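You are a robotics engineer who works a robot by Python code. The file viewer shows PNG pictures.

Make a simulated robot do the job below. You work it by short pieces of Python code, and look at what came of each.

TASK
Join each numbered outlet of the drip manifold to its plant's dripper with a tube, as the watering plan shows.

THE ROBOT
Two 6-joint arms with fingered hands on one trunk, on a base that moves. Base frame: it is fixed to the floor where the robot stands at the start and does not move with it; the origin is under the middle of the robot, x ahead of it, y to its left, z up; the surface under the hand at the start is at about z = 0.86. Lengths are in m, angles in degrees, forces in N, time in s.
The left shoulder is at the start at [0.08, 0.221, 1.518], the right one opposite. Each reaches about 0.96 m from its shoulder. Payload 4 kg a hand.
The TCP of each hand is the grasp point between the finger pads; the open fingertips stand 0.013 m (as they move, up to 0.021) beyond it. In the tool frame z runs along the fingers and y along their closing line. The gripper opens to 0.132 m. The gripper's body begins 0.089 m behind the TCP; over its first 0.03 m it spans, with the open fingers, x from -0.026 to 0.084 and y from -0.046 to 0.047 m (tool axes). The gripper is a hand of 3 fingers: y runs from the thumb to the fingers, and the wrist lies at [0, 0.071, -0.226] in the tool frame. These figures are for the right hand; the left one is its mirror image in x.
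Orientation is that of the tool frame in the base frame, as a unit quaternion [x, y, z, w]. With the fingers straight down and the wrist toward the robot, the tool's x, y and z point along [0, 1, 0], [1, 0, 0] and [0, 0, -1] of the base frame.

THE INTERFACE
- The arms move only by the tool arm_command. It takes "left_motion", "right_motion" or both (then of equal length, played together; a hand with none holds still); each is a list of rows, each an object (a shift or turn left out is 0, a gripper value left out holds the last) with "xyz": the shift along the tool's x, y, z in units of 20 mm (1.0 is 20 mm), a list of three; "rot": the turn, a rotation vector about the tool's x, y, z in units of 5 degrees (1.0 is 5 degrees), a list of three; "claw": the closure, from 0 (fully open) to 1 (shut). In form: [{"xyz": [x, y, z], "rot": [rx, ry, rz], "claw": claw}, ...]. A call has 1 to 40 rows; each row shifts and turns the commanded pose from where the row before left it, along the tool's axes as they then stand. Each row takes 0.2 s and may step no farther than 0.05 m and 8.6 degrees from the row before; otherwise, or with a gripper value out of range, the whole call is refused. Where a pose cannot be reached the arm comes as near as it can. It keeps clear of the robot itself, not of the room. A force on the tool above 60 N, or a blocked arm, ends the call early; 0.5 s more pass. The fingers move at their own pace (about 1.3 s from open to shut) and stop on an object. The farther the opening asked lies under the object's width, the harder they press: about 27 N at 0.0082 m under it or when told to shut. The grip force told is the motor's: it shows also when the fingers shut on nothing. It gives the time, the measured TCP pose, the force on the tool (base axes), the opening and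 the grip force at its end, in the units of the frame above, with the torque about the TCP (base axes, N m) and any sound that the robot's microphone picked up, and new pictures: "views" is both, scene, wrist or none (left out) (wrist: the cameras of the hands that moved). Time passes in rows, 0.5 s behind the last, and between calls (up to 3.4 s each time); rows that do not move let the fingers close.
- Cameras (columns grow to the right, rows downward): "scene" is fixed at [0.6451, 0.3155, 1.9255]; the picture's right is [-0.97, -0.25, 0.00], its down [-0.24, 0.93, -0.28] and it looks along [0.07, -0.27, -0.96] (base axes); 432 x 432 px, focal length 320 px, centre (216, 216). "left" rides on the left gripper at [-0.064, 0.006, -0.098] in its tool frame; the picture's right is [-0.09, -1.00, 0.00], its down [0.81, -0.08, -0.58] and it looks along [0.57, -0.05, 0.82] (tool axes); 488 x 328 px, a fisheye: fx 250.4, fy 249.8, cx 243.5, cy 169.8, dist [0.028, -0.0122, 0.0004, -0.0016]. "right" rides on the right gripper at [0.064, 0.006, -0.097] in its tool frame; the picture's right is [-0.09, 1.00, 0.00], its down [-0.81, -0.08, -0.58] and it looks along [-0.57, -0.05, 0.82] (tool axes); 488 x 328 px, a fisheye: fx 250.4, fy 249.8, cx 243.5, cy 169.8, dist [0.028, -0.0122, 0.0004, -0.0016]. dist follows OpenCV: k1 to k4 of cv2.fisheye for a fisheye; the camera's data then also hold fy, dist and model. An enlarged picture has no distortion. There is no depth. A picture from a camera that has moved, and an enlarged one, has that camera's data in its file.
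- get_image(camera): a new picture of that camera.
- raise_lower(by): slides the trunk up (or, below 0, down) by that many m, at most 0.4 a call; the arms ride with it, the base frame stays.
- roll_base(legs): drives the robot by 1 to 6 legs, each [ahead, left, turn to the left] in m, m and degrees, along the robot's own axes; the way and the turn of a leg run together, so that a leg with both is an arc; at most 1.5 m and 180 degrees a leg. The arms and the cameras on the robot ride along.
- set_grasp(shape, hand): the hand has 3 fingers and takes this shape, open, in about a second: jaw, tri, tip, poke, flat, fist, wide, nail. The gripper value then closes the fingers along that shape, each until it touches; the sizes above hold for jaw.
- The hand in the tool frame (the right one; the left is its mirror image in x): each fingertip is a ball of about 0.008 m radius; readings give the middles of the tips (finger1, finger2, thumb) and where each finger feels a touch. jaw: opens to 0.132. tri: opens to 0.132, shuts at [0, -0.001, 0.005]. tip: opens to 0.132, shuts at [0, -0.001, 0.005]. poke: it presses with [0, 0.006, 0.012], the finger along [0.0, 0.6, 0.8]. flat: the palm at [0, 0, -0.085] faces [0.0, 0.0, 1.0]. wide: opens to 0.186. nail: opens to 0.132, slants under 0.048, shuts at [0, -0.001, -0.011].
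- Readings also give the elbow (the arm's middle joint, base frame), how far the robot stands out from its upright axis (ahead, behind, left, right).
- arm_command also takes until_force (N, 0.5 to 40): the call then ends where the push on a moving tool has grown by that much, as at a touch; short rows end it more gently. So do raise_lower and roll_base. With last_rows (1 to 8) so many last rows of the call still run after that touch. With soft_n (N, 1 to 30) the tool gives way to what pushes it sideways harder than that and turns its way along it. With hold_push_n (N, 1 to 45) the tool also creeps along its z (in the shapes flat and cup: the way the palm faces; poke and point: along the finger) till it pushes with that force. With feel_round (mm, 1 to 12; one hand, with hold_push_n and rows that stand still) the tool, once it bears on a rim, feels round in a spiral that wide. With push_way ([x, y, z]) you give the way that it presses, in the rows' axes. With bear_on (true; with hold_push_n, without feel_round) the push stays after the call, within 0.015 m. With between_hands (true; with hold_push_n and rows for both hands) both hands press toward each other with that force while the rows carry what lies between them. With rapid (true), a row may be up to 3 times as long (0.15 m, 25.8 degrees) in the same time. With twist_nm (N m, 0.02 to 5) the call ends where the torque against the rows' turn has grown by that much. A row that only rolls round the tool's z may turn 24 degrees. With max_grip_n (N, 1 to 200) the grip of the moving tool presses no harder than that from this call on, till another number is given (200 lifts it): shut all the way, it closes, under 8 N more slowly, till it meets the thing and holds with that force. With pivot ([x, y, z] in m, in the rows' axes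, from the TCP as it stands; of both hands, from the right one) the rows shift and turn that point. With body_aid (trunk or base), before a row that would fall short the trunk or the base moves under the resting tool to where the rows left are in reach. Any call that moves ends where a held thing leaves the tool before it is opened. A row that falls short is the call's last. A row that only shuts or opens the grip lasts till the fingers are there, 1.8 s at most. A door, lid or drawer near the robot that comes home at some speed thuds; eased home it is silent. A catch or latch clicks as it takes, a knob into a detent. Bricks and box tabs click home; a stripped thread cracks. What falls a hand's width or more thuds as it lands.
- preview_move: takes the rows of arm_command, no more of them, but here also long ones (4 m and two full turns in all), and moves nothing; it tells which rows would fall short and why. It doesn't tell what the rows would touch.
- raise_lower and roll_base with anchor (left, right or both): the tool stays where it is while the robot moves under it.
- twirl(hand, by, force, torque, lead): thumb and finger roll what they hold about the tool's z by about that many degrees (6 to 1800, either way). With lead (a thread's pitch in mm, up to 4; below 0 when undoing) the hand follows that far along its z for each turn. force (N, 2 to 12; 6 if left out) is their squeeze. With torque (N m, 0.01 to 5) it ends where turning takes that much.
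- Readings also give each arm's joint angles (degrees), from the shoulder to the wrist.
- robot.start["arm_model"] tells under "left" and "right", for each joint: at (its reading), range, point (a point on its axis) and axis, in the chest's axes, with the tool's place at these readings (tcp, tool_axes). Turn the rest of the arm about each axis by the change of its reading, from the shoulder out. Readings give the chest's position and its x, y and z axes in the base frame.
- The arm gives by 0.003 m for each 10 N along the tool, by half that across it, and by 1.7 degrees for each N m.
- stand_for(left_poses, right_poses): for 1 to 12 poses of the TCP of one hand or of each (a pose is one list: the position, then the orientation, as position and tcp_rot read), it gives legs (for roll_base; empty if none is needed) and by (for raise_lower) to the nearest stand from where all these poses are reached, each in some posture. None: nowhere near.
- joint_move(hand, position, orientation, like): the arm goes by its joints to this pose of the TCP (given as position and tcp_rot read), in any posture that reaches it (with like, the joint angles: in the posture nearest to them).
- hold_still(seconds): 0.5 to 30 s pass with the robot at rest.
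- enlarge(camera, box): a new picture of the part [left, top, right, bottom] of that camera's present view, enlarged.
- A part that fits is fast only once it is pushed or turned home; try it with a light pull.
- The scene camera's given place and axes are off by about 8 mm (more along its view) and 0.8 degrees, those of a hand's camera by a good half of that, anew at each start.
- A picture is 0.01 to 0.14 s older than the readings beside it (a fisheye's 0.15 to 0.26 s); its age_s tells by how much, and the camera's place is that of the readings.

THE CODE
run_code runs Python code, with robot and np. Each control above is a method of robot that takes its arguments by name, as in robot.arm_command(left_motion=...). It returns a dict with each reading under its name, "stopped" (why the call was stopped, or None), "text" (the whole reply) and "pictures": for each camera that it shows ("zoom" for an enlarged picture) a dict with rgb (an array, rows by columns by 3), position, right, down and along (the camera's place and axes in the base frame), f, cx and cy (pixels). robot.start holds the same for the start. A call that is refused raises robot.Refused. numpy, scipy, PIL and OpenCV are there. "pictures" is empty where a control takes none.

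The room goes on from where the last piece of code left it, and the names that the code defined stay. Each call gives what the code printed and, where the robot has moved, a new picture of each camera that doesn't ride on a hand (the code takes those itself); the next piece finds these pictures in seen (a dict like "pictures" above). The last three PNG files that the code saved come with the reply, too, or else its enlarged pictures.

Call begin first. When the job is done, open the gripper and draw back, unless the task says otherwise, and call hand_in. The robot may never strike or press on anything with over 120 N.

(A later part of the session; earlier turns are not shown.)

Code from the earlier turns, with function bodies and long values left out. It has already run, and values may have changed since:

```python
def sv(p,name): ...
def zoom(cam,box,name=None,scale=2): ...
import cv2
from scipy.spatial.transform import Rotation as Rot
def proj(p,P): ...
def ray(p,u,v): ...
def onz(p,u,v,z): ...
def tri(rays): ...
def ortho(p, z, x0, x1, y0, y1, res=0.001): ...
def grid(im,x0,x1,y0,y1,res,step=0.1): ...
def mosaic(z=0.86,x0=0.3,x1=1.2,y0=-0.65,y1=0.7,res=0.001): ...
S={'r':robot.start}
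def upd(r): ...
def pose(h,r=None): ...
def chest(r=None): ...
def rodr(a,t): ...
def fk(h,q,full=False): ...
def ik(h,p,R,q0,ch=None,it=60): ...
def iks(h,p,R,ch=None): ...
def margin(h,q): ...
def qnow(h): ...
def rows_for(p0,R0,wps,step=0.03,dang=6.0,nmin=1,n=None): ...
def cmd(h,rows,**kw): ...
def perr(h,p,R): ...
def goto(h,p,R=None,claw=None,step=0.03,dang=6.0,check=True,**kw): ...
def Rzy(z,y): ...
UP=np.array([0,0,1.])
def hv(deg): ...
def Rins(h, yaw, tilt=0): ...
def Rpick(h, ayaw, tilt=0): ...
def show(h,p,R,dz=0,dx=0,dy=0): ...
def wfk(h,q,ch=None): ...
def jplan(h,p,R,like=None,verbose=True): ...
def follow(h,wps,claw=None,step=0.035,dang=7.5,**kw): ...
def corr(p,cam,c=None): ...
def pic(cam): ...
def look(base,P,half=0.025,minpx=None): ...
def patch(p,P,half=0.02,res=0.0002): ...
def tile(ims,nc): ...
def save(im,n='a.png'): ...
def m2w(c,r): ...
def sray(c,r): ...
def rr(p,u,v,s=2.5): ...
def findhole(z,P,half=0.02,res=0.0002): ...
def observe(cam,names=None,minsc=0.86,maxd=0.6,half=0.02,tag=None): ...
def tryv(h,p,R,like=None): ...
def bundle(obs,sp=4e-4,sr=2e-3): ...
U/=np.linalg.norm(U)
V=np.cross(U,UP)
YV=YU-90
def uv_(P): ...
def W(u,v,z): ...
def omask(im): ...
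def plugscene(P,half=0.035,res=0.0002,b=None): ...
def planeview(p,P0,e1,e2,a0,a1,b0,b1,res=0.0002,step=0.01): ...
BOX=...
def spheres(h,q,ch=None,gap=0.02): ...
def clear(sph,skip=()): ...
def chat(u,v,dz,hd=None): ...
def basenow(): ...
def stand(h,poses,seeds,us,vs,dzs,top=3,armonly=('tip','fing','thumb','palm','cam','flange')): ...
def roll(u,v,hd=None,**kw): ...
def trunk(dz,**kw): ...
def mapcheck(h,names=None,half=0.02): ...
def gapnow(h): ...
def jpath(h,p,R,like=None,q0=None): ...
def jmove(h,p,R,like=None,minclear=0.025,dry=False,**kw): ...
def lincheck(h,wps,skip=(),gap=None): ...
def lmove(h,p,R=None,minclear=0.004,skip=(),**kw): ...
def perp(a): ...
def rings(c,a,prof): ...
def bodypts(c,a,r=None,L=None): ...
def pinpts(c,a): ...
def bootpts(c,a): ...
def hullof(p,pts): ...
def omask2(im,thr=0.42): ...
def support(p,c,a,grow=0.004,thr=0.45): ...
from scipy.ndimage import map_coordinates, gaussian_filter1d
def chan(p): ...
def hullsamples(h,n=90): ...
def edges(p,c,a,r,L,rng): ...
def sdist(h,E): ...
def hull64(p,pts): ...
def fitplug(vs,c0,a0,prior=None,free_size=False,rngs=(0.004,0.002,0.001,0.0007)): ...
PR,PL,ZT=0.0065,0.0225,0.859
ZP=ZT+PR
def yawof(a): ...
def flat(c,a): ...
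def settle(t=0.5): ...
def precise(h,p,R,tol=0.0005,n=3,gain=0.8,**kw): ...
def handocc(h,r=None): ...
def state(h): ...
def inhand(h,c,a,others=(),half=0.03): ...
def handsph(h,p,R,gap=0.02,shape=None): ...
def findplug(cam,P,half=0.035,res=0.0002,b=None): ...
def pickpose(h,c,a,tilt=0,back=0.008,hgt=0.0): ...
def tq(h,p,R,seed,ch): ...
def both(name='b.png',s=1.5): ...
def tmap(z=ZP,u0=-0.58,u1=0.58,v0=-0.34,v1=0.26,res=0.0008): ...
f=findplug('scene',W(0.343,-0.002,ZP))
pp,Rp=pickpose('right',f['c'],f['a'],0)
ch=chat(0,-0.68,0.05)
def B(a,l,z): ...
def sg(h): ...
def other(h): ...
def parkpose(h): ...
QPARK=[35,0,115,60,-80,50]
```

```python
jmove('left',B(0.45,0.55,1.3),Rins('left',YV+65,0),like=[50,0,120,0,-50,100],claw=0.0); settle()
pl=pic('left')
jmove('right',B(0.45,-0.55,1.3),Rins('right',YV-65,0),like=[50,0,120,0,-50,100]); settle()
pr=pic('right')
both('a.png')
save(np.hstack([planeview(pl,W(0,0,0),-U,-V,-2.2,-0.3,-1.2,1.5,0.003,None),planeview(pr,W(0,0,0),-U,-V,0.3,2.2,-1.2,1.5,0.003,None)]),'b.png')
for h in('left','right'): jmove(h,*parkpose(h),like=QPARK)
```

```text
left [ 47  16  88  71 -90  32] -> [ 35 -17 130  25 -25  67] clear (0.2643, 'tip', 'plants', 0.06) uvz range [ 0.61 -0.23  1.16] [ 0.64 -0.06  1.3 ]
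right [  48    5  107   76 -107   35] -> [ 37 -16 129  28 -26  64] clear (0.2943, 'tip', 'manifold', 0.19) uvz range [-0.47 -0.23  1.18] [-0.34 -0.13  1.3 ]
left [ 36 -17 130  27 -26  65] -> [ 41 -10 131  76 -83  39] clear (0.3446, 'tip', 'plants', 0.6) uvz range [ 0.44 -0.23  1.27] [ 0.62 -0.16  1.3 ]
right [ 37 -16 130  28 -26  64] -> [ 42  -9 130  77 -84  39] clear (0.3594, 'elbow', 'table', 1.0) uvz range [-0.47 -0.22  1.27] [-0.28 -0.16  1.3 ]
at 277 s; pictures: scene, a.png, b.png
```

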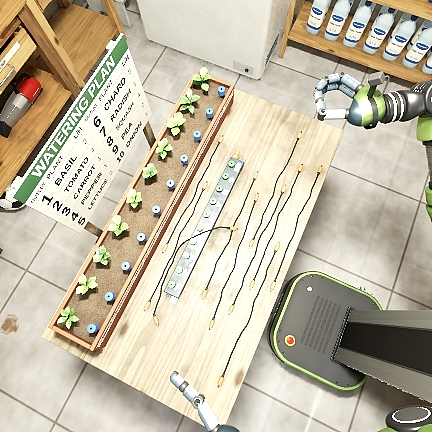

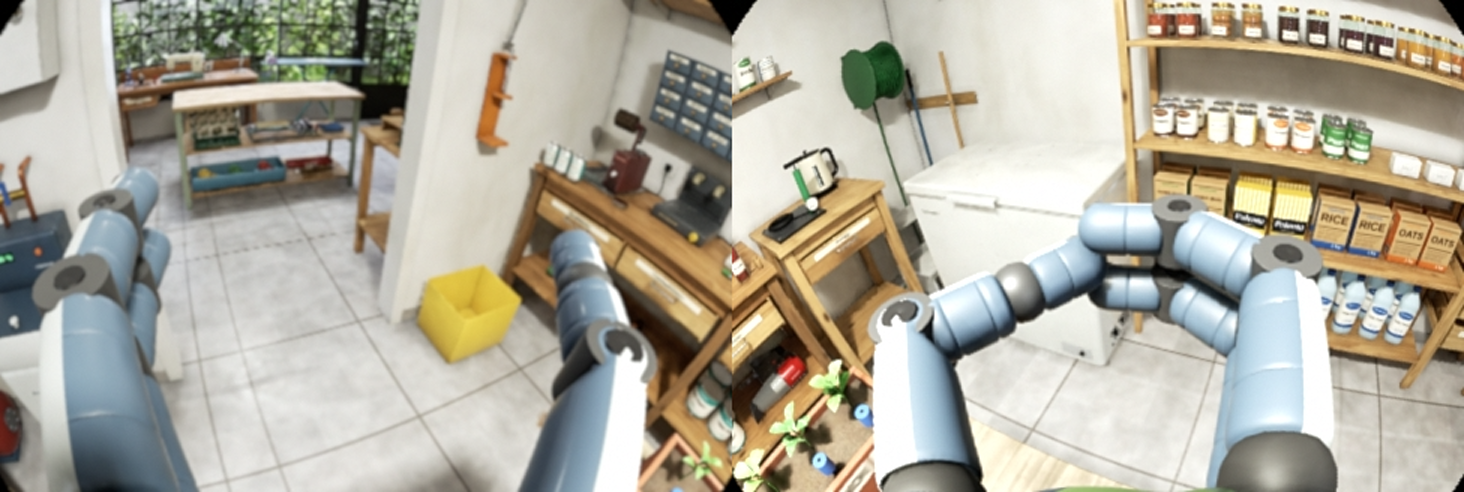

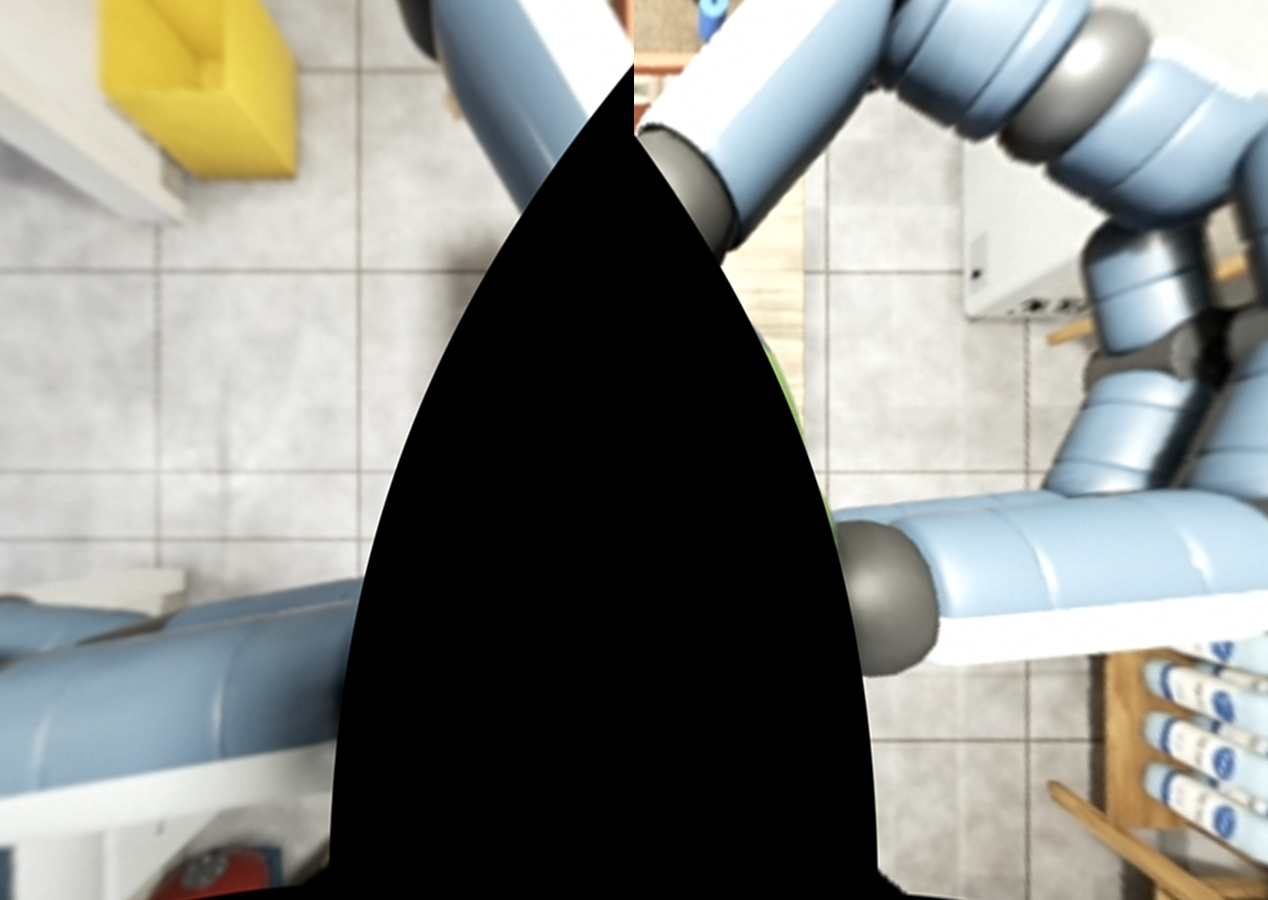

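```python
def nailpick(h,f,like,back=0.007,grip=5,push=3.5,hover=1.02):
    if S['r'][h+'_shape']!='nail': upd(robot.set_grasp(shape='nail',hand=h))
    cmd(h,[{'claw':0.82}],max_grip_n=200)
    pp,Rp=pickpose(h,f['c'],f['a'],0,back); ph=pp.copy(); ph[2]=hover
    jmove(h,ph,Rp,like=like)
    lmove(h,pp+UP*0.035,Rp); settle()
    f=fitplug([look(pic(h),f['c'],0.03)],f['c'],f['a'],prior=flat); print('plug',uv_(f['c']),round(yawof(f['a'])-YV,1),f['rms'])
    if f['rms'][0][0]<40: save(f['ims'][0]); raise Exception('poor fit')
    pp,Rp=pickpose(h,f['c'],f['a'],0,back)
    precise(h,pp+UP*0.012,Rp,tol=0.0008)
    cmd(h,[{}]*8,hold_push_n=push); state(h); v0=look(pic(h),f['c'],0.04)
    cmd(h,[{'claw':1.0}],hold_push_n=push,max_grip_n=grip); state(h)
    p,R=pose(h); r=goto(h,p+UP*0.024,step=0.008,check=False); settle(1.0); state(h)
    p,R=pose(h); g=inhand(h,f['c']+UP*0.022,f['a'])
    save(tile([f['ims'][0],v0['rgb'],g['ims'][0]],3)); return g
roll(0.42,-0.66); trunk(-0.05)
g=nailpick('right',f,[-10,28,70,26,-68,138])
```

```text
base [  0.429  -0.656   0.051 -10.3  ]
right [ 43 -10 131  78 -85  39] -> [ -8  29  83  24 -79 143] clear (0.0894, 'thumb', 'd2', 0.96) uvz range [ 0.06 -0.13  1.02] [0.34 0.01 1.18]
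plug [ 0.344  -0.002   0.8657] 137.8 [(79, 0.13)]
right uvz [0.34   0.004  0.8583] gap 0.0241 grip 0.0 F [-0.26, -0.01, -0.03] touch [None, None, [-0.0003, -0.0198, -0.0023]] tips [[0.0122, 0.02, -0.0106], [-0.0119, 0.0191, -0.0107], [-0.0003, -0.021, -0.0114]]
right uvz [0.3402 0.0042 0.8578] gap 0.0082 grip 4.7 F [-1.1, 1.7, 2.7] touch [[0.0095, 0.0057, -0.0093], [-0.0116, 0.0053, -0.01], [-0.0006, -0.0069, -0.0082]] tips [[0.0121, 0.0122, -0.0105], [-0.0127, 0.0109, -0.011], [-0.0002, -0.0128, -0.013]]
right uvz [0.3392 0.0037 0.8805] gap 0.0077 grip 5.2 F [-0.01, 0.06, -0.26] touch [[0.0092, 0.0066, -0.0095], [-0.0106, 0.0053, -0.0091], [-0.0012, -0.0063, -0.01]] tips [[0.0121, 0.0122, -0.0105], [-0.0125, 0.0113, -0.0101], [-0.0001, -0.0129, -0.0119]]
plug in tool: c [-3.6508 -2.025  -7.8523] a [-0.9894 -0.145   0.0015] [(35, 0.03)]
at 304 s; pictures: scene, a.png
```

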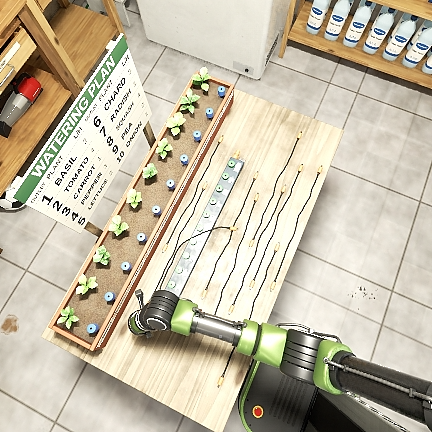

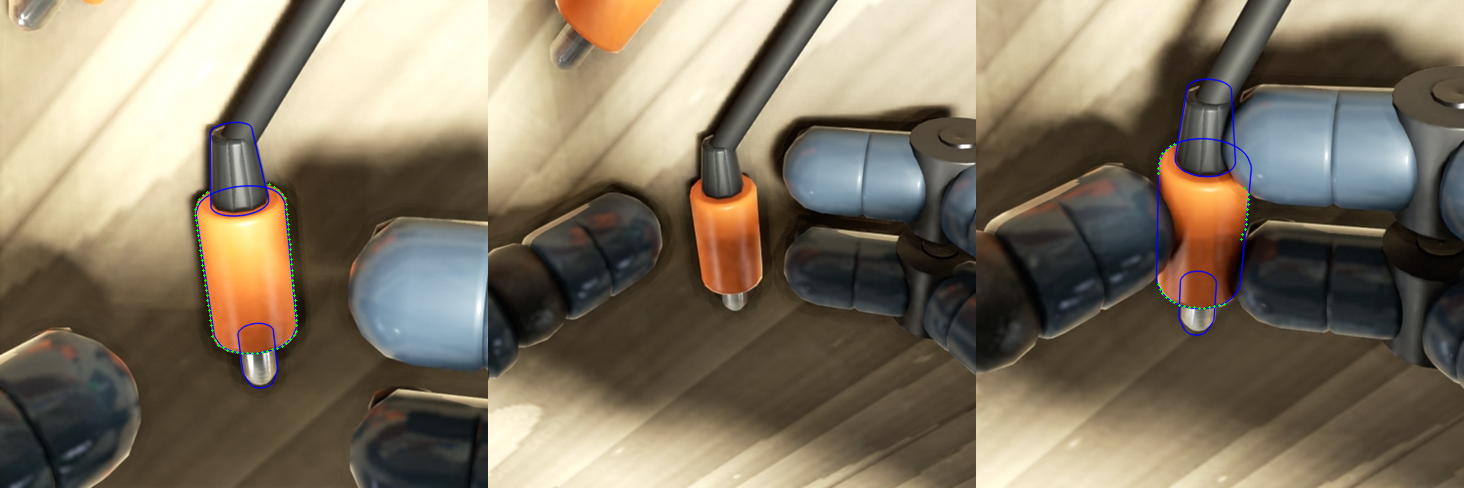

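```python
lmove('right',W(0.30,-0.01,0.98),step=0.01,minclear=-1)
trunk(0.05)
lmove('right',W(0.20,-0.03,1.13),step=0.012); state('right')
def Raz(h,a,z):
    a=np.array(a,float);a/=np.linalg.norm(a); z=np.array(z,float); z-=a*(z@a); z/=np.linalg.norm(z); x=-a*sg(h)
    return np.stack([x,np.cross(z,x),z],1)
p,R=pose('right')
path=[(W(0.18,-0.03,1.15),Raz('right',hv(YV+185),-UP)),(W(0.17,-0.03,1.17),Raz('right',hv(YV+235)+0.1*UP,-UP+0.7*V)),(W(0.16,-0.03,1.2),Raz('right',hv(YV+270)+0.5*UP,-0.6*UP+V)),(W(0.15,-0.03,1.24),Rpick('right',YV+5,75))]
for i in range(1,5):
    try: print(lincheck('right',path[:i]))
    except Exception as e: print(e)
both()
```

```text
right uvz [ 0.2    -0.0292  1.1301] gap 0.0072 grip 5.0 F [0.0, 0.0, 0.0] touch [[0.0098, 0.0069, -0.009], [-0.0109, 0.0051, -0.0094], [-0.0009, -0.006, -0.0096]] tips [[0.0123, 0.011, -0.0112], [-0.0119, 0.011, -0.0107], [-0.0001, -0.0129, -0.0119]]
linear path fails at [ 0.18 -0.03  1.15] q [  10.   33.   81.   44. -115.   95.]
linear path fails at [ 0.18 -0.03  1.15] q [  10.   33.   81.   44. -115.   95.]
linear path fails at [ 0.18 -0.03  1.15] q [  10.   33.   81.   44. -115.   95.]
linear path fails at [ 0.18 -0.03  1.15] q [  10.   33.   81.   44. -115.   95.]
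at 312 s; pictures: scene, b.png
```

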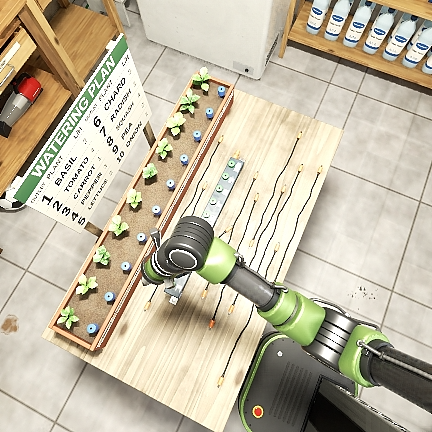

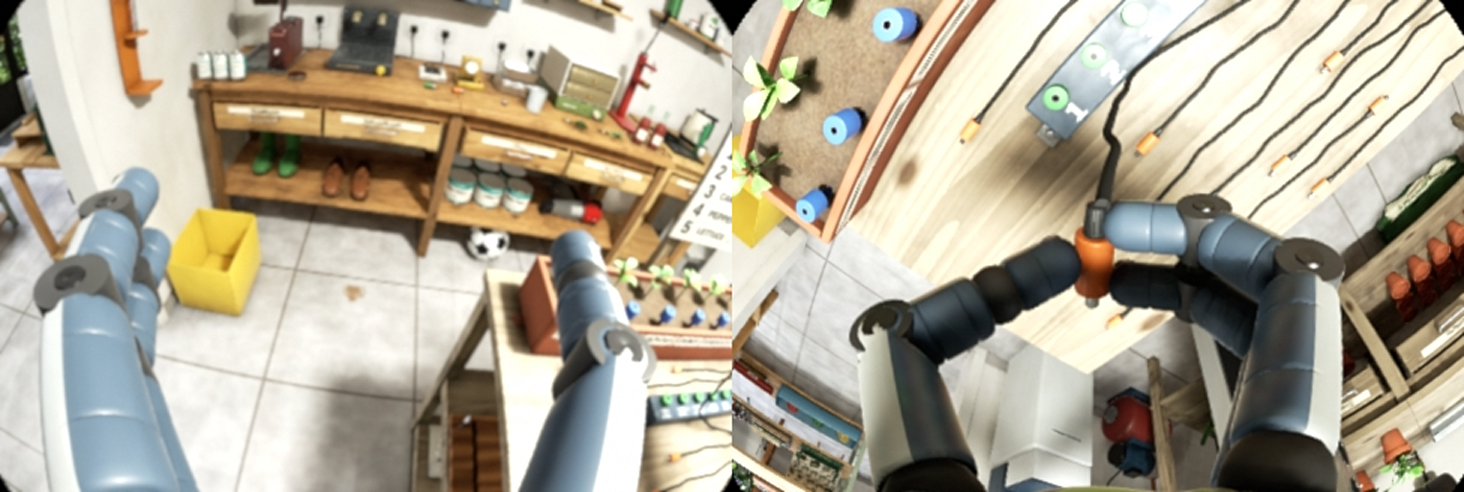

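```python
p,R=pose('right')
P_=W(0.21,-0.01,1.09)
path=[(P_,Raz('right',hv(YV+150)-0.05*UP,-UP)),(P_,Raz('right',hv(YV+185)-0.2*UP,-UP-0.4*U)),(P_,Raz('right',hv(YV+225)-0.15*UP,-UP+0.8*hv(YV-45))),(P_+UP*0.02,Raz('right',hv(YV+265)+0.1*UP,-0.9*UP+V)),(P_+UP*0.07,Raz('right',hv(YV+280)+0.8*UP,-0.5*UP+V)),(W(0.16,-0.03,1.22),Rpick('right',YV-5,75))]
for i in range(1,7):
    try: print(lincheck('right',path[:i]))
    except Exception as e: print(e)
```

```text
((0.1572, 'tip', 'd3'), 26, array([  6.,  25.,  84.,  35., -88., 118.]))
((0.1572, 'tip', 'd3'), 16, array([ -2.,  24.,  86.,  19., -99.,  90.]))
((0.1572, 'tip', 'd3'), 11, array([  -5.,   18.,   92.,    6., -104.,   52.]))
((0.1572, 'tip', 'd3'), 8, array([  -4.,   13.,  100.,   -7., -106.,    6.]))
((0.1572, 'tip', 'd3'), 8, array([-11.,   3., 108., -36., -85., -13.]))
((0.1572, 'tip', 'd3'), 8, array([ -7.,  -5., 115., -63., -61., -42.]))
at 312 s; pictures: none, as the robot has not moved
```

```python
ims=[]
for w in path:
    r=goto('right',*w,step=0.01,dang=4)
    print(r['right_finger_gap'],r.get('right_touch'))
    ims.append(pic('right')['rgb'])
    if r['stopped'] or r['right_finger_gap']<0.005: break
save(tile(ims,3))
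```

```text
0.0072 [[0.0102, 0.0061, -0.0094], [-0.0104, 0.0046, -0.0089], [-0.0008, -0.0059, -0.0098]]
0.0072 [[0.0094, 0.0057, -0.0092], [-0.0118, 0.0057, -0.0088], [-0.0011, -0.0061, -0.0097]]
0.007 [[0.0094, 0.0061, -0.0083], [-0.0108, 0.0047, -0.009], [-0.0013, -0.0054, -0.0102]]
0.007 [[0.0101, 0.0055, -0.0088], [-0.0111, 0.0048, -0.009], [-0.0012, -0.0069, -0.01]]
0.007 [[0.0093, 0.005, -0.0077], [-0.0108, 0.0046, -0.0096], [-0.0008, -0.0059, -0.0102]]
0.007 [[0.0084, 0.0049, -0.0082], [-0.0116, 0.0057, -0.0089], [-0.0013, -0.0054, -0.0103]]
at 328 s; pictures: scene, a.png
```

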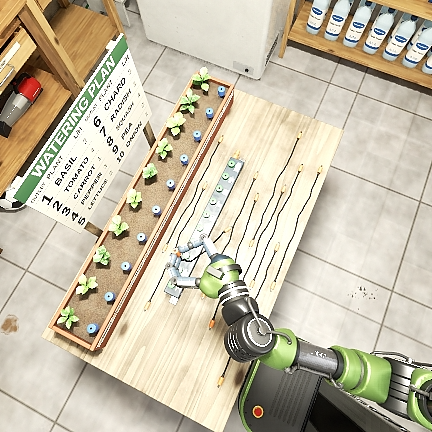

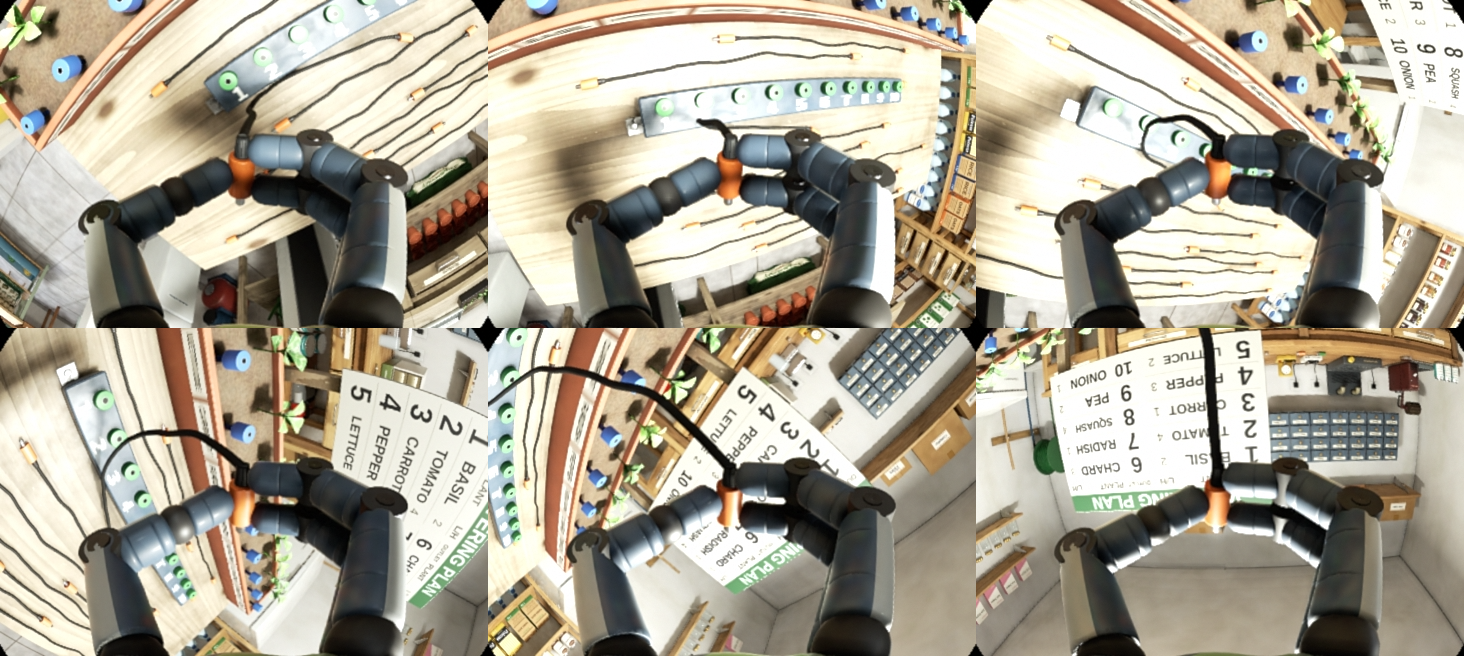

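```python
lmove('right',W(0.14,-0.04,1.26),Rpick('right',YV+15,75),step=0.012,dang=4)
roll(0.12,-0.72,anchor='right'); state('right')
lmove('right',W(0.08,-0.07,1.47),Rpick('right',YV+25,80),step=0.012,dang=4); state('right')
upd(robot.set_grasp(shape='jaw',hand='left')); cmd('left',[{'claw':0.6}],max_grip_n=200)
jmove('left',W(0.25,-0.20,1.10),Rins('left',YV-35,5),like=[0,0,110,70,-60,30])
settle(2.0); both()
```

```text
base [  0.117  -0.717   0.049 -10.1  ]
right uvz [ 0.1321 -0.04    1.2611] gap 0.0065 grip 5.3 F [0.0, -0.3, -0.3] touch [[0.0093, 0.0048, -0.0067], [-0.0112, 0.0045, -0.0084], [-0.0011, -0.0057, -0.0099]] tips [[0.0123, 0.011, -0.0112], [-0.0122, 0.011, -0.0115], [0.0007, -0.0124, -0.0117]]
right uvz [ 0.0803 -0.0716  1.4686] gap 0.008 grip 5.1 F [-0.1, -0.6, 0.4] touch [[0.0097, 0.0054, -0.0079], [-0.0109, 0.0045, -0.0098], [-0.0006, -0.006, -0.0097]] tips [[0.0123, 0.011, -0.0112], [-0.0122, 0.011, -0.0115], [0.0003, -0.012, -0.0132]]
left [ 41 -11 132  76 -82  40] -> [ 19  -9  93  86 -93  -3] clear (0.177, 'wrist', 'table', 1.0) uvz range [ 0.25 -0.2   1.1 ] [ 0.45 -0.17  1.28]
at 350 s; pictures: scene, b.png
```

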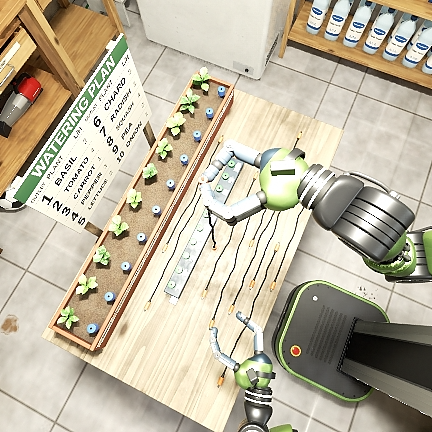

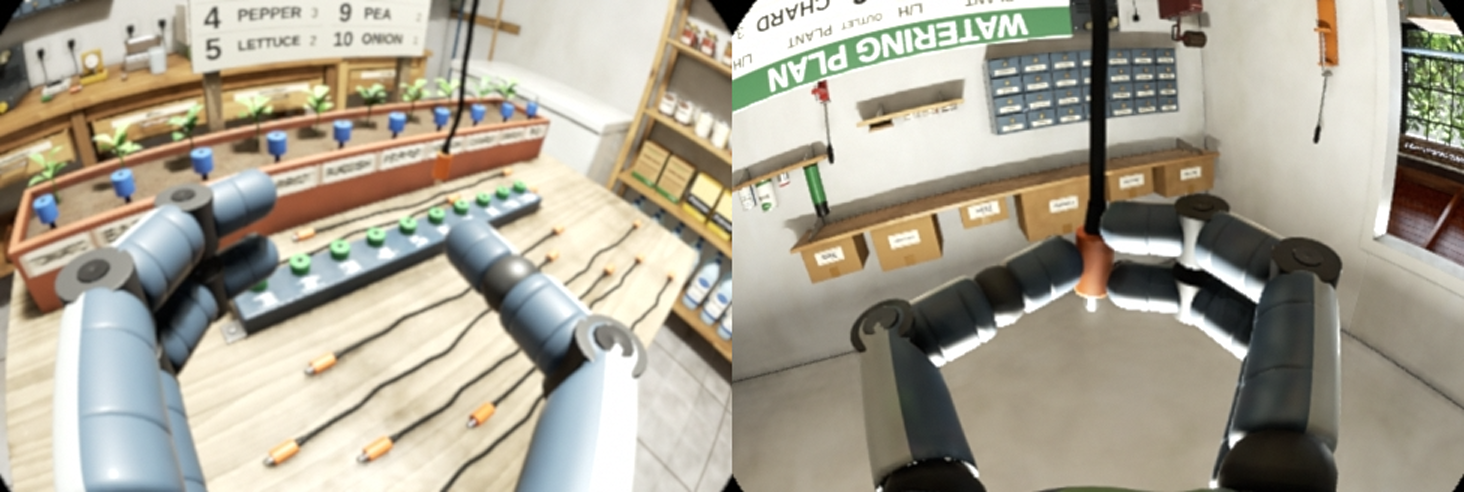

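```python
Pg=W(0.08,-0.07,1.035); ims=[]
for i in range(3):
    a=look(pic('left'),Pg,0.05); b=look(pic('scene'),Pg,0.05)
    ims+=[a['rgb'],cv2.resize(b['rgb'],(488,488))]; settle(0.5)
save(tile([ims[0],ims[2],ims[4],ims[1],ims[3],ims[5]],3))
```

```text
at 352 s; pictures: scene, a.png
```

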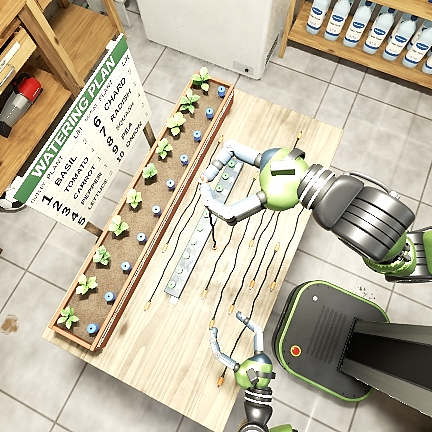

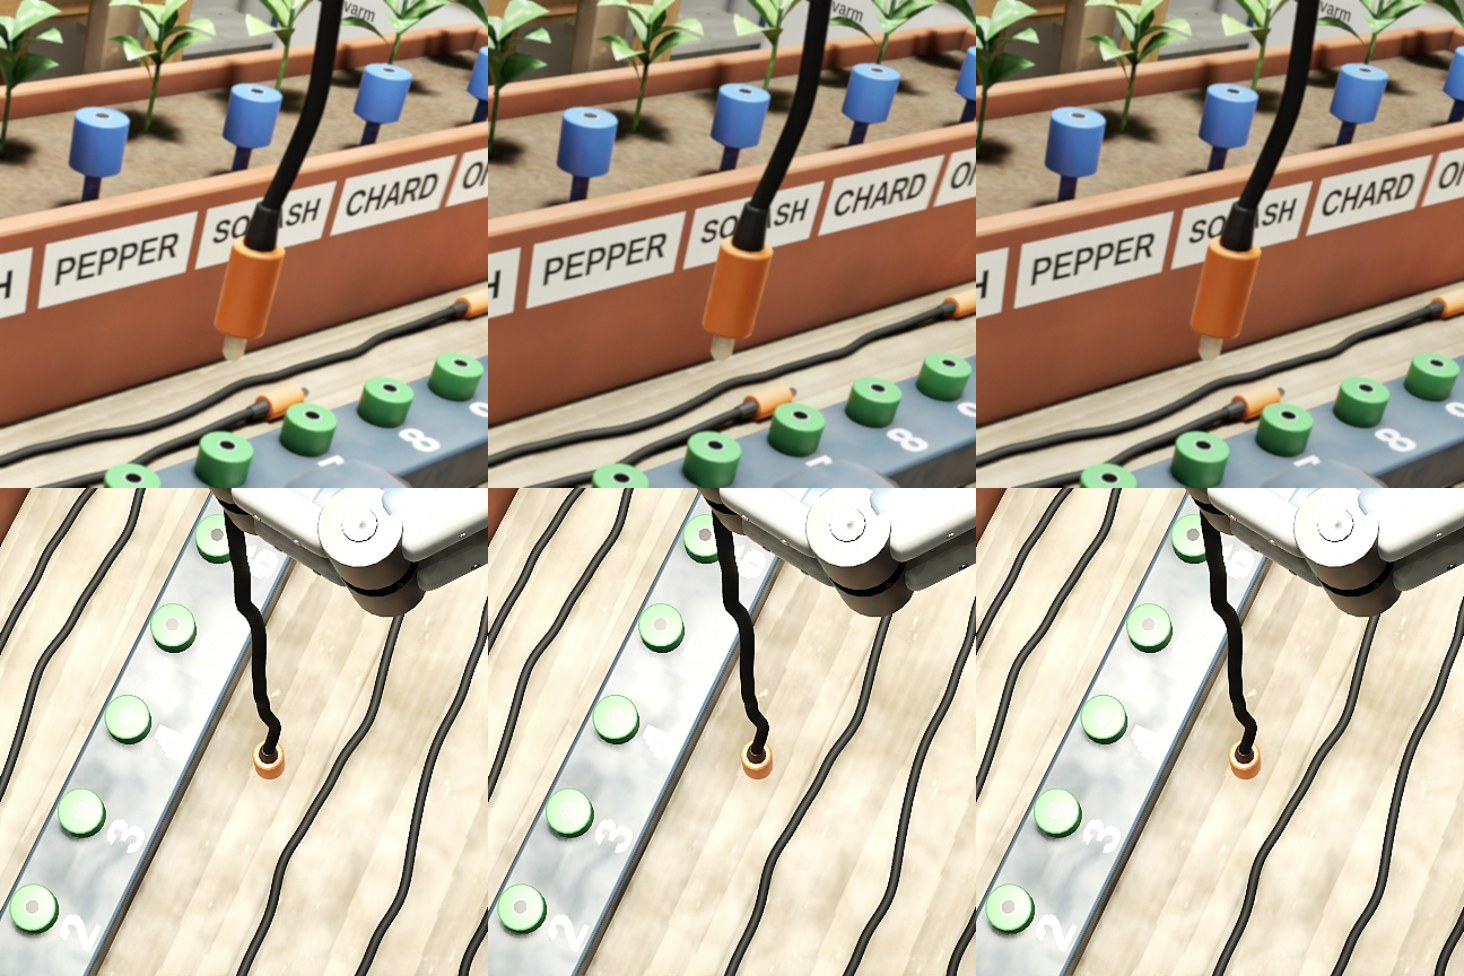

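```python
def locate(vs,P,a,rad=0.035,step=0.0015):
    g=np.arange(-rad,rad+1e-6,step); G=np.stack(np.meshgrid(g,g,g,indexing='ij'),-1).reshape(-1,3)+P; tot=np.zeros(len(G))
    for p in vs:
        im=p['rgb'].astype(np.float32); ch=np.clip(im[...,0]-im[...,2],0,170)
        c=proj(p,P); hi=hullof(p,bodypts(P,a))[:,0]-c; ho=hullof(p,bodypts(P,a,PR+0.003,PL+0.006))[:,0]-c
        n=int(np.abs(ho).max())+2; k1=np.zeros((2*n+1,)*2,np.float32); k2=k1.copy()
        cv2.fillConvexPoly(k1,np.round(hi+n).astype(np.int32),1); cv2.fillConvexPoly(k2,np.round(ho+n).astype(np.int32),1); k2-=k1
        m=cv2.filter2D(ch,-1,k1/k1.sum()-k2/k2.sum()); uv=proj(p,G)
        tot+=map_coordinates(m,[uv[:,1],uv[:,0]],order=1,cval=-20)
    tot-=np.linalg.norm(G-P,axis=1)*200
    i=tot.argmax(); return G[i],tot[i]/len(vs)
def hang(cams,P,a=-UP,rad=0.035,coarse=True,occ=None):
    bs=[pic(c) for c in cams]
    if coarse:
        vs=[look(b,P,rad+0.025) for b in bs]; vs=[v for v in vs if v is not None]; P,s=locate(vs,P,a,rad)
    vs=[look(b,P,0.028) for b in bs]; vs=[v for v in vs if v is not None]
    for v in vs: v['occ']=occ or []
    f=fitplug(vs,P,a,rngs=(0.003,0.002,0.001,0.0007)); print('hang',uv_(f['c']),'axis',np.round([f['a']@U,f['a']@V,f['a'][2]],3),f['rms'],round(s) if coarse else '')
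    return f
f=hang(['left','scene'],Pg); ims=f['ims']
QV=[-20,25,70,-25,-60,-110]
RV=Rpick('left',YV-60,25)
def vpose(h,f,RV,s=0.0145):
    c=f['c']+f['a']*(PL/2-s)
    return c-RV@np.array([0,0.003,0.0045]),RV
pv,_=vpose('left',f,RV)
jmove('left',pv-hv(YV-60)*0.07,RV,like=QV,dry=True)
save(tile(ims,2))
```

```text
hang [ 0.0852 -0.084   1.0359] axis [ 0.047 -0.013 -0.999] [(59, 0.08), (54, 0.1)] 43
left [ 19 -10  94  86 -94  -3] -> [ -18    9   94  -18  -61 -120] clear (0.124, 'tip', 'manifold', 0.9) uvz range [ 0.14 -0.19  1.03] [ 0.25 -0.12  1.09]
at 352 s; pictures: a.png
```

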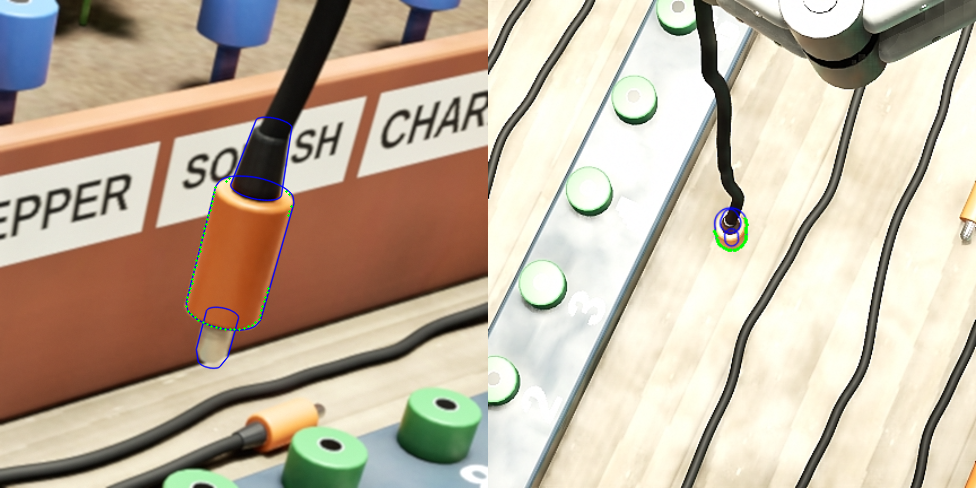

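```python
def sethang(c,top=1.45):
    c=uv_(c); BOX['hang']=([c[0]-0.015,c[1]-0.015,c[2]-0.025],[c[0]+0.015,c[1]+0.015,top])
sethang(f['c'])
RV=Rpick('left',YV-60,28); pv,_=vpose('left',f,RV)
jmove('left',pv-hv(YV-60)*0.07,RV,like=QV,claw=0.7,minclear=0.01); settle()
del BOX['hang']
f=hang(['left','scene'],f['c'],f['a'],coarse=False); ims=f['ims']
pv,_=vpose('left',f,RV)
print(precise('left',pv,RV,step=0.012,tol=0.0008))
f=hang(['left'],f['c'],f['a'],coarse=False,occ=handocc('left')); ims+=f['ims']
p,R=pose('left'); print(R.T@(f['c']-p)*1000,R.T@f['a'])
save(tile(ims,3)); both()
```

```text
left [ 19 -10  94  86 -94  -3] -> [ -17    8   95  -16  -58 -119] clear (0.0358, 'tip', 'hang', 1.0) uvz range [ 0.14 -0.19  1.03] [ 0.25 -0.12  1.09]
hang [ 0.0825 -0.0842  1.0349] axis [ 0.233 -0.013 -0.972] [(29, 0.15), (38, 0.15)] 
[-0.5478  0.4822  0.2379]
hang [ 0.0842 -0.084   1.0349] axis [ 0.07  -0.045 -0.997] [(72, 0.04)] 
[-2.8824  1.3167  6.8554] [-0.5425  0.0049  0.84  ]
at 363 s; pictures: scene, a.png, b.png
```

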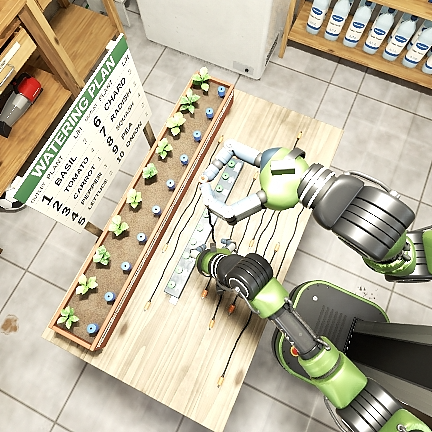

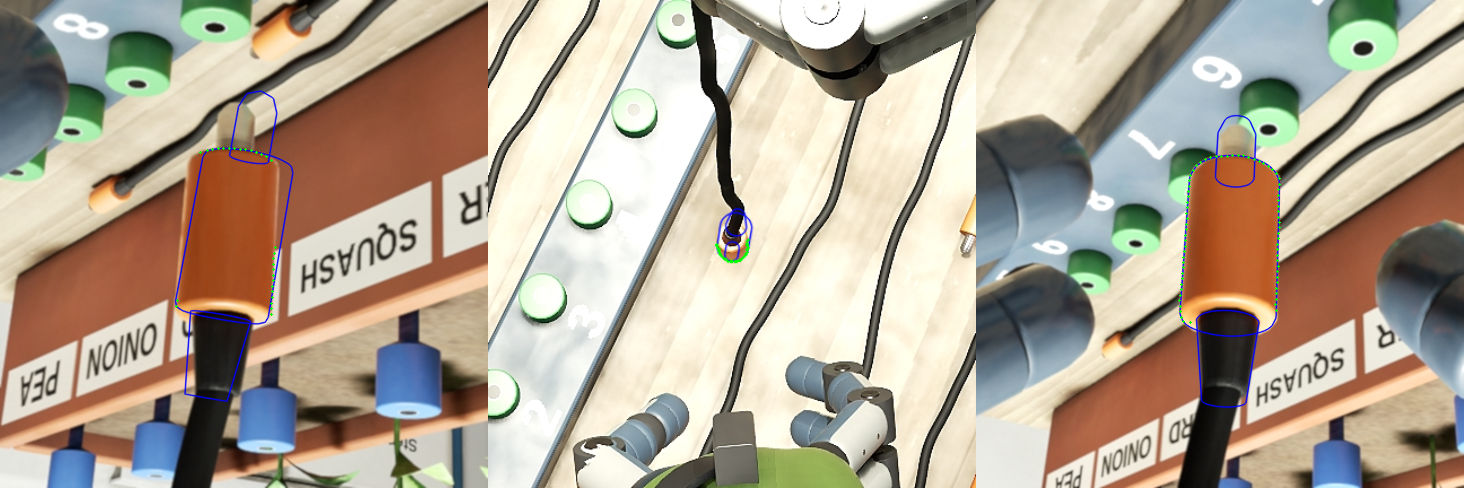

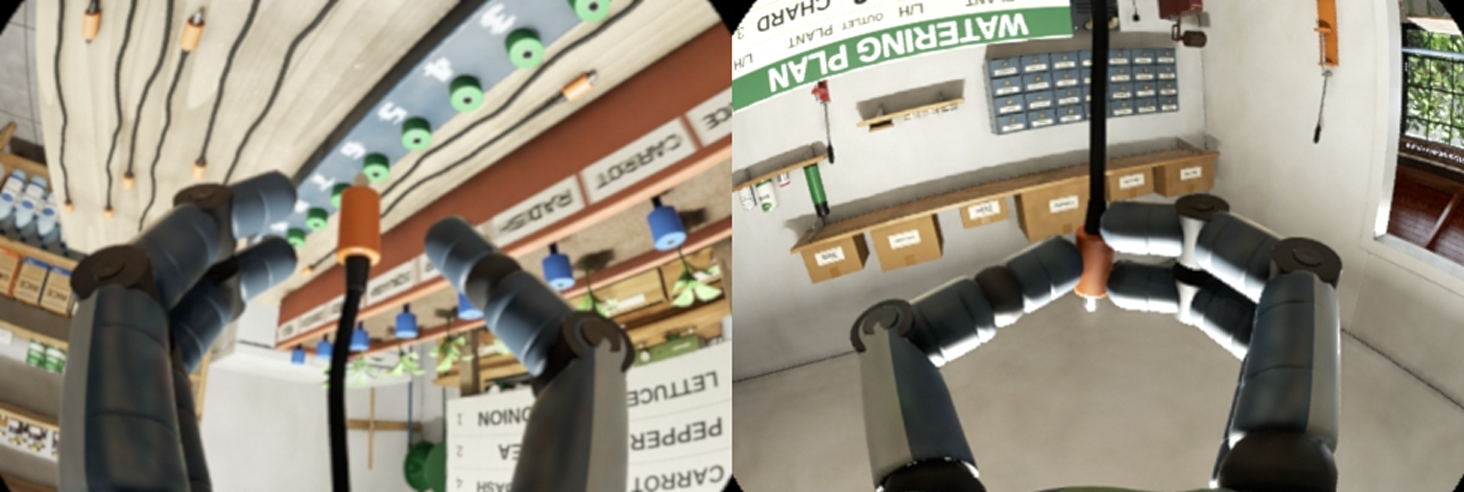

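```python
pv,_=vpose('left',f,RV); print(precise('left',pv,RV,tol=0.0008))
cmd('left',[{'claw':c} for c in (0.75,0.8,0.84,0.87,0.9)],max_grip_n=6); ims=[look(pic('left'),f['c'],0.035)['rgb']]
cmd('left',[{'claw':1.0},{}],max_grip_n=6); settle(); state('left'); ims.append(look(pic('left'),f['c'],0.035)['rgb'])
cmd('left',[{'claw':1.0},{}],max_grip_n=22); settle(1.5); state('left'); ims.append(look(pic('left'),f['c'],0.035)['rgb'])
state('right')
save(tile(ims,3)); both()
```

```text
[ 0.689  -0.8676 -0.905 ]
left uvz [ 0.0866 -0.0816  1.0412] gap 0.0034 grip 4.2 F [-0.14, -0.4, 0.76] touch [[-0.0073, 0.0079, 0.0057], [0.0058, 0.0073, 0.0007], [-0.0021, -0.0026, 0.0047]] tips [[-0.0127, 0.0122, 0.0065], [0.0116, 0.0082, 0.005], [0.0003, -0.0097, 0.0041]]
left uvz [ 0.0866 -0.0816  1.0413] gap 0.0023 grip 15.4 F [0.05, -0.1, 0.32] touch [[-0.008, 0.0088, 0.0064], [0.0064, 0.007, -0.0017], [-0.0007, -0.0031, 0.0044]] tips [[-0.0127, 0.0122, 0.0065], [0.0121, 0.0027, 0.0034], [0.0001, -0.0079, 0.0025]]
right uvz [ 0.0788 -0.0702  1.4708] gap 0.0059 grip 5.7 F [0.14, 0.12, -0.35] touch [[0.0111, 0.0047, -0.0068], [-0.0105, 0.0036, -0.009], [-0.0011, -0.0063, -0.0098]] tips [[0.0123, 0.0103, -0.0114], [-0.0121, 0.01, -0.0112], [0.0002, -0.013, -0.0122]]
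at 378 s; pictures: scene, a.png, b.png
```

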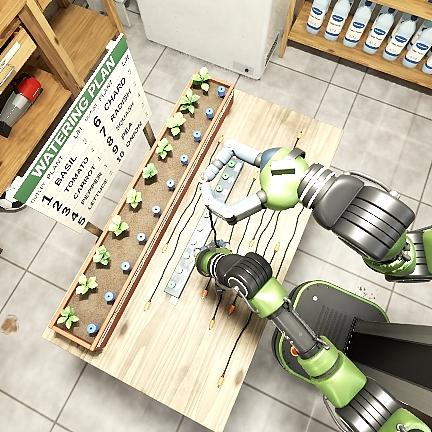

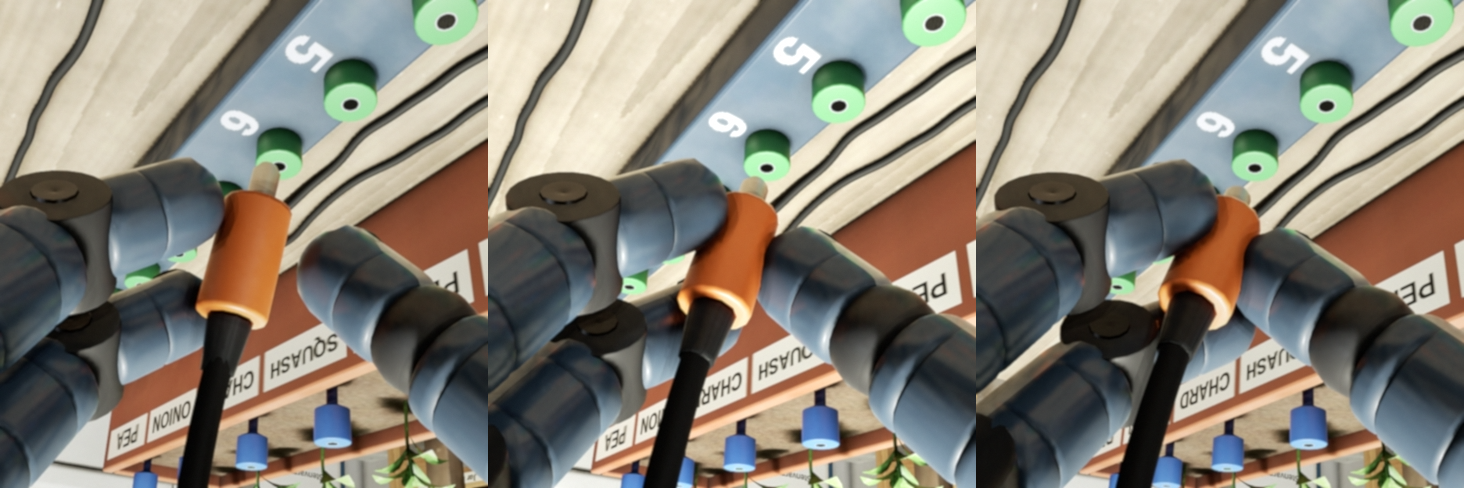

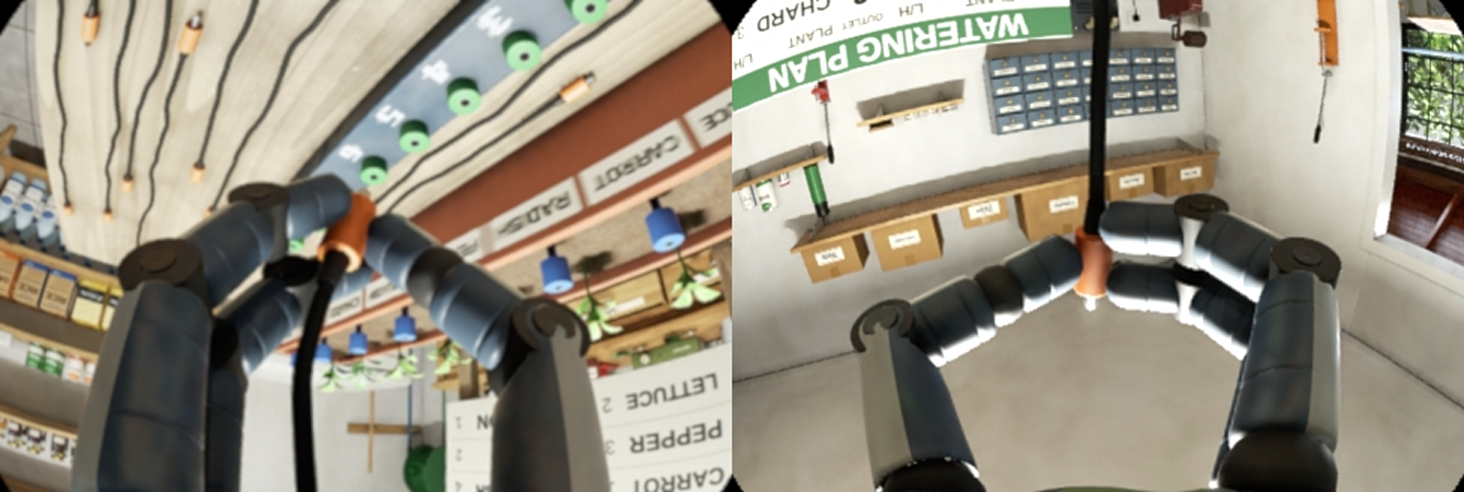

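```python
def interp(p0,R0,p1,R1,t): return p0+(p1-p0)*t,R0@Rot.from_rotvec(Rot.from_matrix(R0.T@R1).as_rotvec()*t).as_matrix()
def dual(wl,wr,step=0.015,dang=4,dry=False,minclear=0.015,skip=(),**kw):
    cur={h:pose(h) for h in('left','right')}; q={h:qnow(h) for h in cur}; rows={h:[] for h in cur}; cl=(9,); hh=(9,); mg=999
    for a,b in zip(wl,wr):
        tg={'left':a or cur['left'],'right':b or cur['right']}
        n=max(1,max(int(np.ceil(max(np.linalg.norm(tg[h][0]-cur[h][0])/step,np.degrees(np.linalg.norm(Rot.from_matrix(cur[h][1].T@tg[h][1]).as_rotvec()))/dang))) for h in cur))
        for i in range(1,n+1):
            sp={}
            for h in cur:
                p,R=interp(*cur[h],*tg[h],i/n); q2,e=ik(h,p,R,q[h])
                if e>2e-3 or np.abs(q2-q[h]).max()>30: raise Exception('%s fails at %s q %s'%(h,uv_(p),np.round(q2)))
                q[h]=q2; mg=min(mg,margin(h,q2)); sp[h]=spheres(h,q2,gap=gapnow(h)); cl=min(cl,clear(sp[h],skip)+(h,))
            hh=min(hh,armgap(sp['left'],sp['right']))
        for h in cur: rows[h]+=rows_for(*cur[h],[tg[h]],n=n)
        cur=tg
    print('clear',cl,'hands',hh,'margin',round(mg),'rows',len(rows['left']),np.round(q['left']),np.round(q['right']))
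    if dry: return
    if cl[0]<minclear or hh[0]<minclear: raise Exception('too close')
    for i in range(0,len(rows['left']),40):
        r=upd(robot.arm_command(left_motion=rows['left'][i:i+40],right_motion=rows['right'][i:i+40],**kw))
        if r['stopped']: print('STOP',r['stopped']); break
    return r
def armgap(A,B_):
    a=np.array([s[1] for s in A]); b=np.array([s[1] for s in B_]); D=np.linalg.norm(a[:,None]-b[None],axis=2)-np.array([s[2] for s in A])[:,None]-np.array([s[2] for s in B_])[None]
    i,j=np.unravel_index(D.argmin(),D.shape); return (round(float(D[i,j]),3),A[i][0],B_[j][0])
def Rcar(h,yaw,roll_,down=10):
    # A-grip carry: fingers toward yaw, spigot up rolled outward by roll_
    s=sg(h); z=hv(YV+s*yaw)*np.cos(np.radians(down))-UP*np.sin(np.radians(down)); out=hv(YV+s*yaw-s*90); up=np.cross(z,np.cross(UP,z)); up/=np.linalg.norm(up)
    return Raz(h,up*np.cos(np.radians(roll_))+out*np.sin(np.radians(roll_)),z)
wl=[(W(0.14,-0.06,1.15),Rpick('left',YV-70,20)),(W(0.17,-0.04,1.27),Rpick('left',YV-80,12)),(W(0.17,-0.04,1.31),Rpick('left',YV-85,10)),None]
wr=[(W(-0.06,-0.07,1.42),Rcar('right',15,25)),(W(-0.12,-0.06,1.28),Rcar('right',10,60)),(W(-0.06,-0.05,1.13),Rcar('right',10,95)),(W(-0.01,-0.05,1.08),Rcar('right',15,130))]
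dual(wl,wr,dry=True)
```

```text
clear (0.1351, 'tip', 'manifold', 'left') hands (0.105, 'wrist', 'cam') margin 13 rows 41 [ -14.   42.   94.   -5.  -95. -159.] [  0.   3.  90.  42. -60.  -5.]
at 378 s; pictures: none, as the robot has not moved
```

```python
dual(wl[:2],wr[:2]); state('left'); state('right'); i1=np.hstack([pic('left')['rgb'],pic('right')['rgb'],cv2.resize(look(pic('scene'),W(0.03,-0.05,1.25),0.22)['rgb'],(328,328))])
dual(wl[2:],wr[2:]); settle(); state('left'); state('right'); i2=np.hstack([pic('left')['rgb'],pic('right')['rgb'],cv2.resize(look(pic('scene'),W(0.05,-0.05,1.2),0.22)['rgb'],(328,328))])
save(np.vstack([i1,i2]))
```

```text
clear (0.1351, 'tip', 'manifold', 'left') hands (0.105, 'wrist', 'cam') margin 14 rows 21 [ -14.   37.   94.   -7.  -90. -154.] [  2.   6. 122. -10. -82. -32.]
left uvz [ 0.1694 -0.0403  1.2699] gap 0.001 grip 14.9 F [0.7, 0.0, 0.7] touch [[-0.008, 0.0105, 0.006], None, [-0.0003, -0.0012, 0.0038]] tips [[-0.0118, 0.0132, 0.006], [0.013, 0.002, 0.0026], [-0.0006, -0.0073, 0.0027]]
right uvz [-0.1199 -0.0589  1.278 ] gap 0.0059 grip 4.8 F [0.1, -0.3, 0.2] touch [[0.0112, 0.0049, -0.005], [-0.0111, 0.005, -0.0087], [-0.0013, -0.0062, -0.0094]] tips [[0.0123, 0.0103, -0.0114], [-0.0122, 0.0121, -0.0097], [-0.0006, -0.0127, -0.0125]]
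clear (0.1414, 'thumb', 'manifold', 'right') hands (0.204, 'fing', 'cam') margin 13 rows 20 [ -14.   42.   94.   -5.  -95. -159.] [  0.   3.  90.  42. -60.  -5.]
left uvz [ 0.1714 -0.0395  1.3102] gap 0.0013 grip 15.7 F [0.19, 0.07, -0.08] touch [[-0.0087, 0.0106, 0.006], None, [0.0005, -0.0007, 0.0046]] tips [[-0.0118, 0.0132, 0.006], [0.013, 0.002, 0.0026], [0.0009, -0.0061, 0.0023]]
right uvz [-0.009  -0.0509  1.0812] gap 0.0059 grip 4.8 F [-0.4, -0.13, -0.25] touch [[0.0124, 0.0056, -0.0052], [-0.009, 0.0042, -0.0065], [-0.0011, -0.0059, -0.0091]] tips [[0.0118, 0.0103, -0.0115], [-0.0129, 0.0106, -0.0113], [-0.0002, -0.0127, -0.0133]]
at 388 s; pictures: scene, a.png
```

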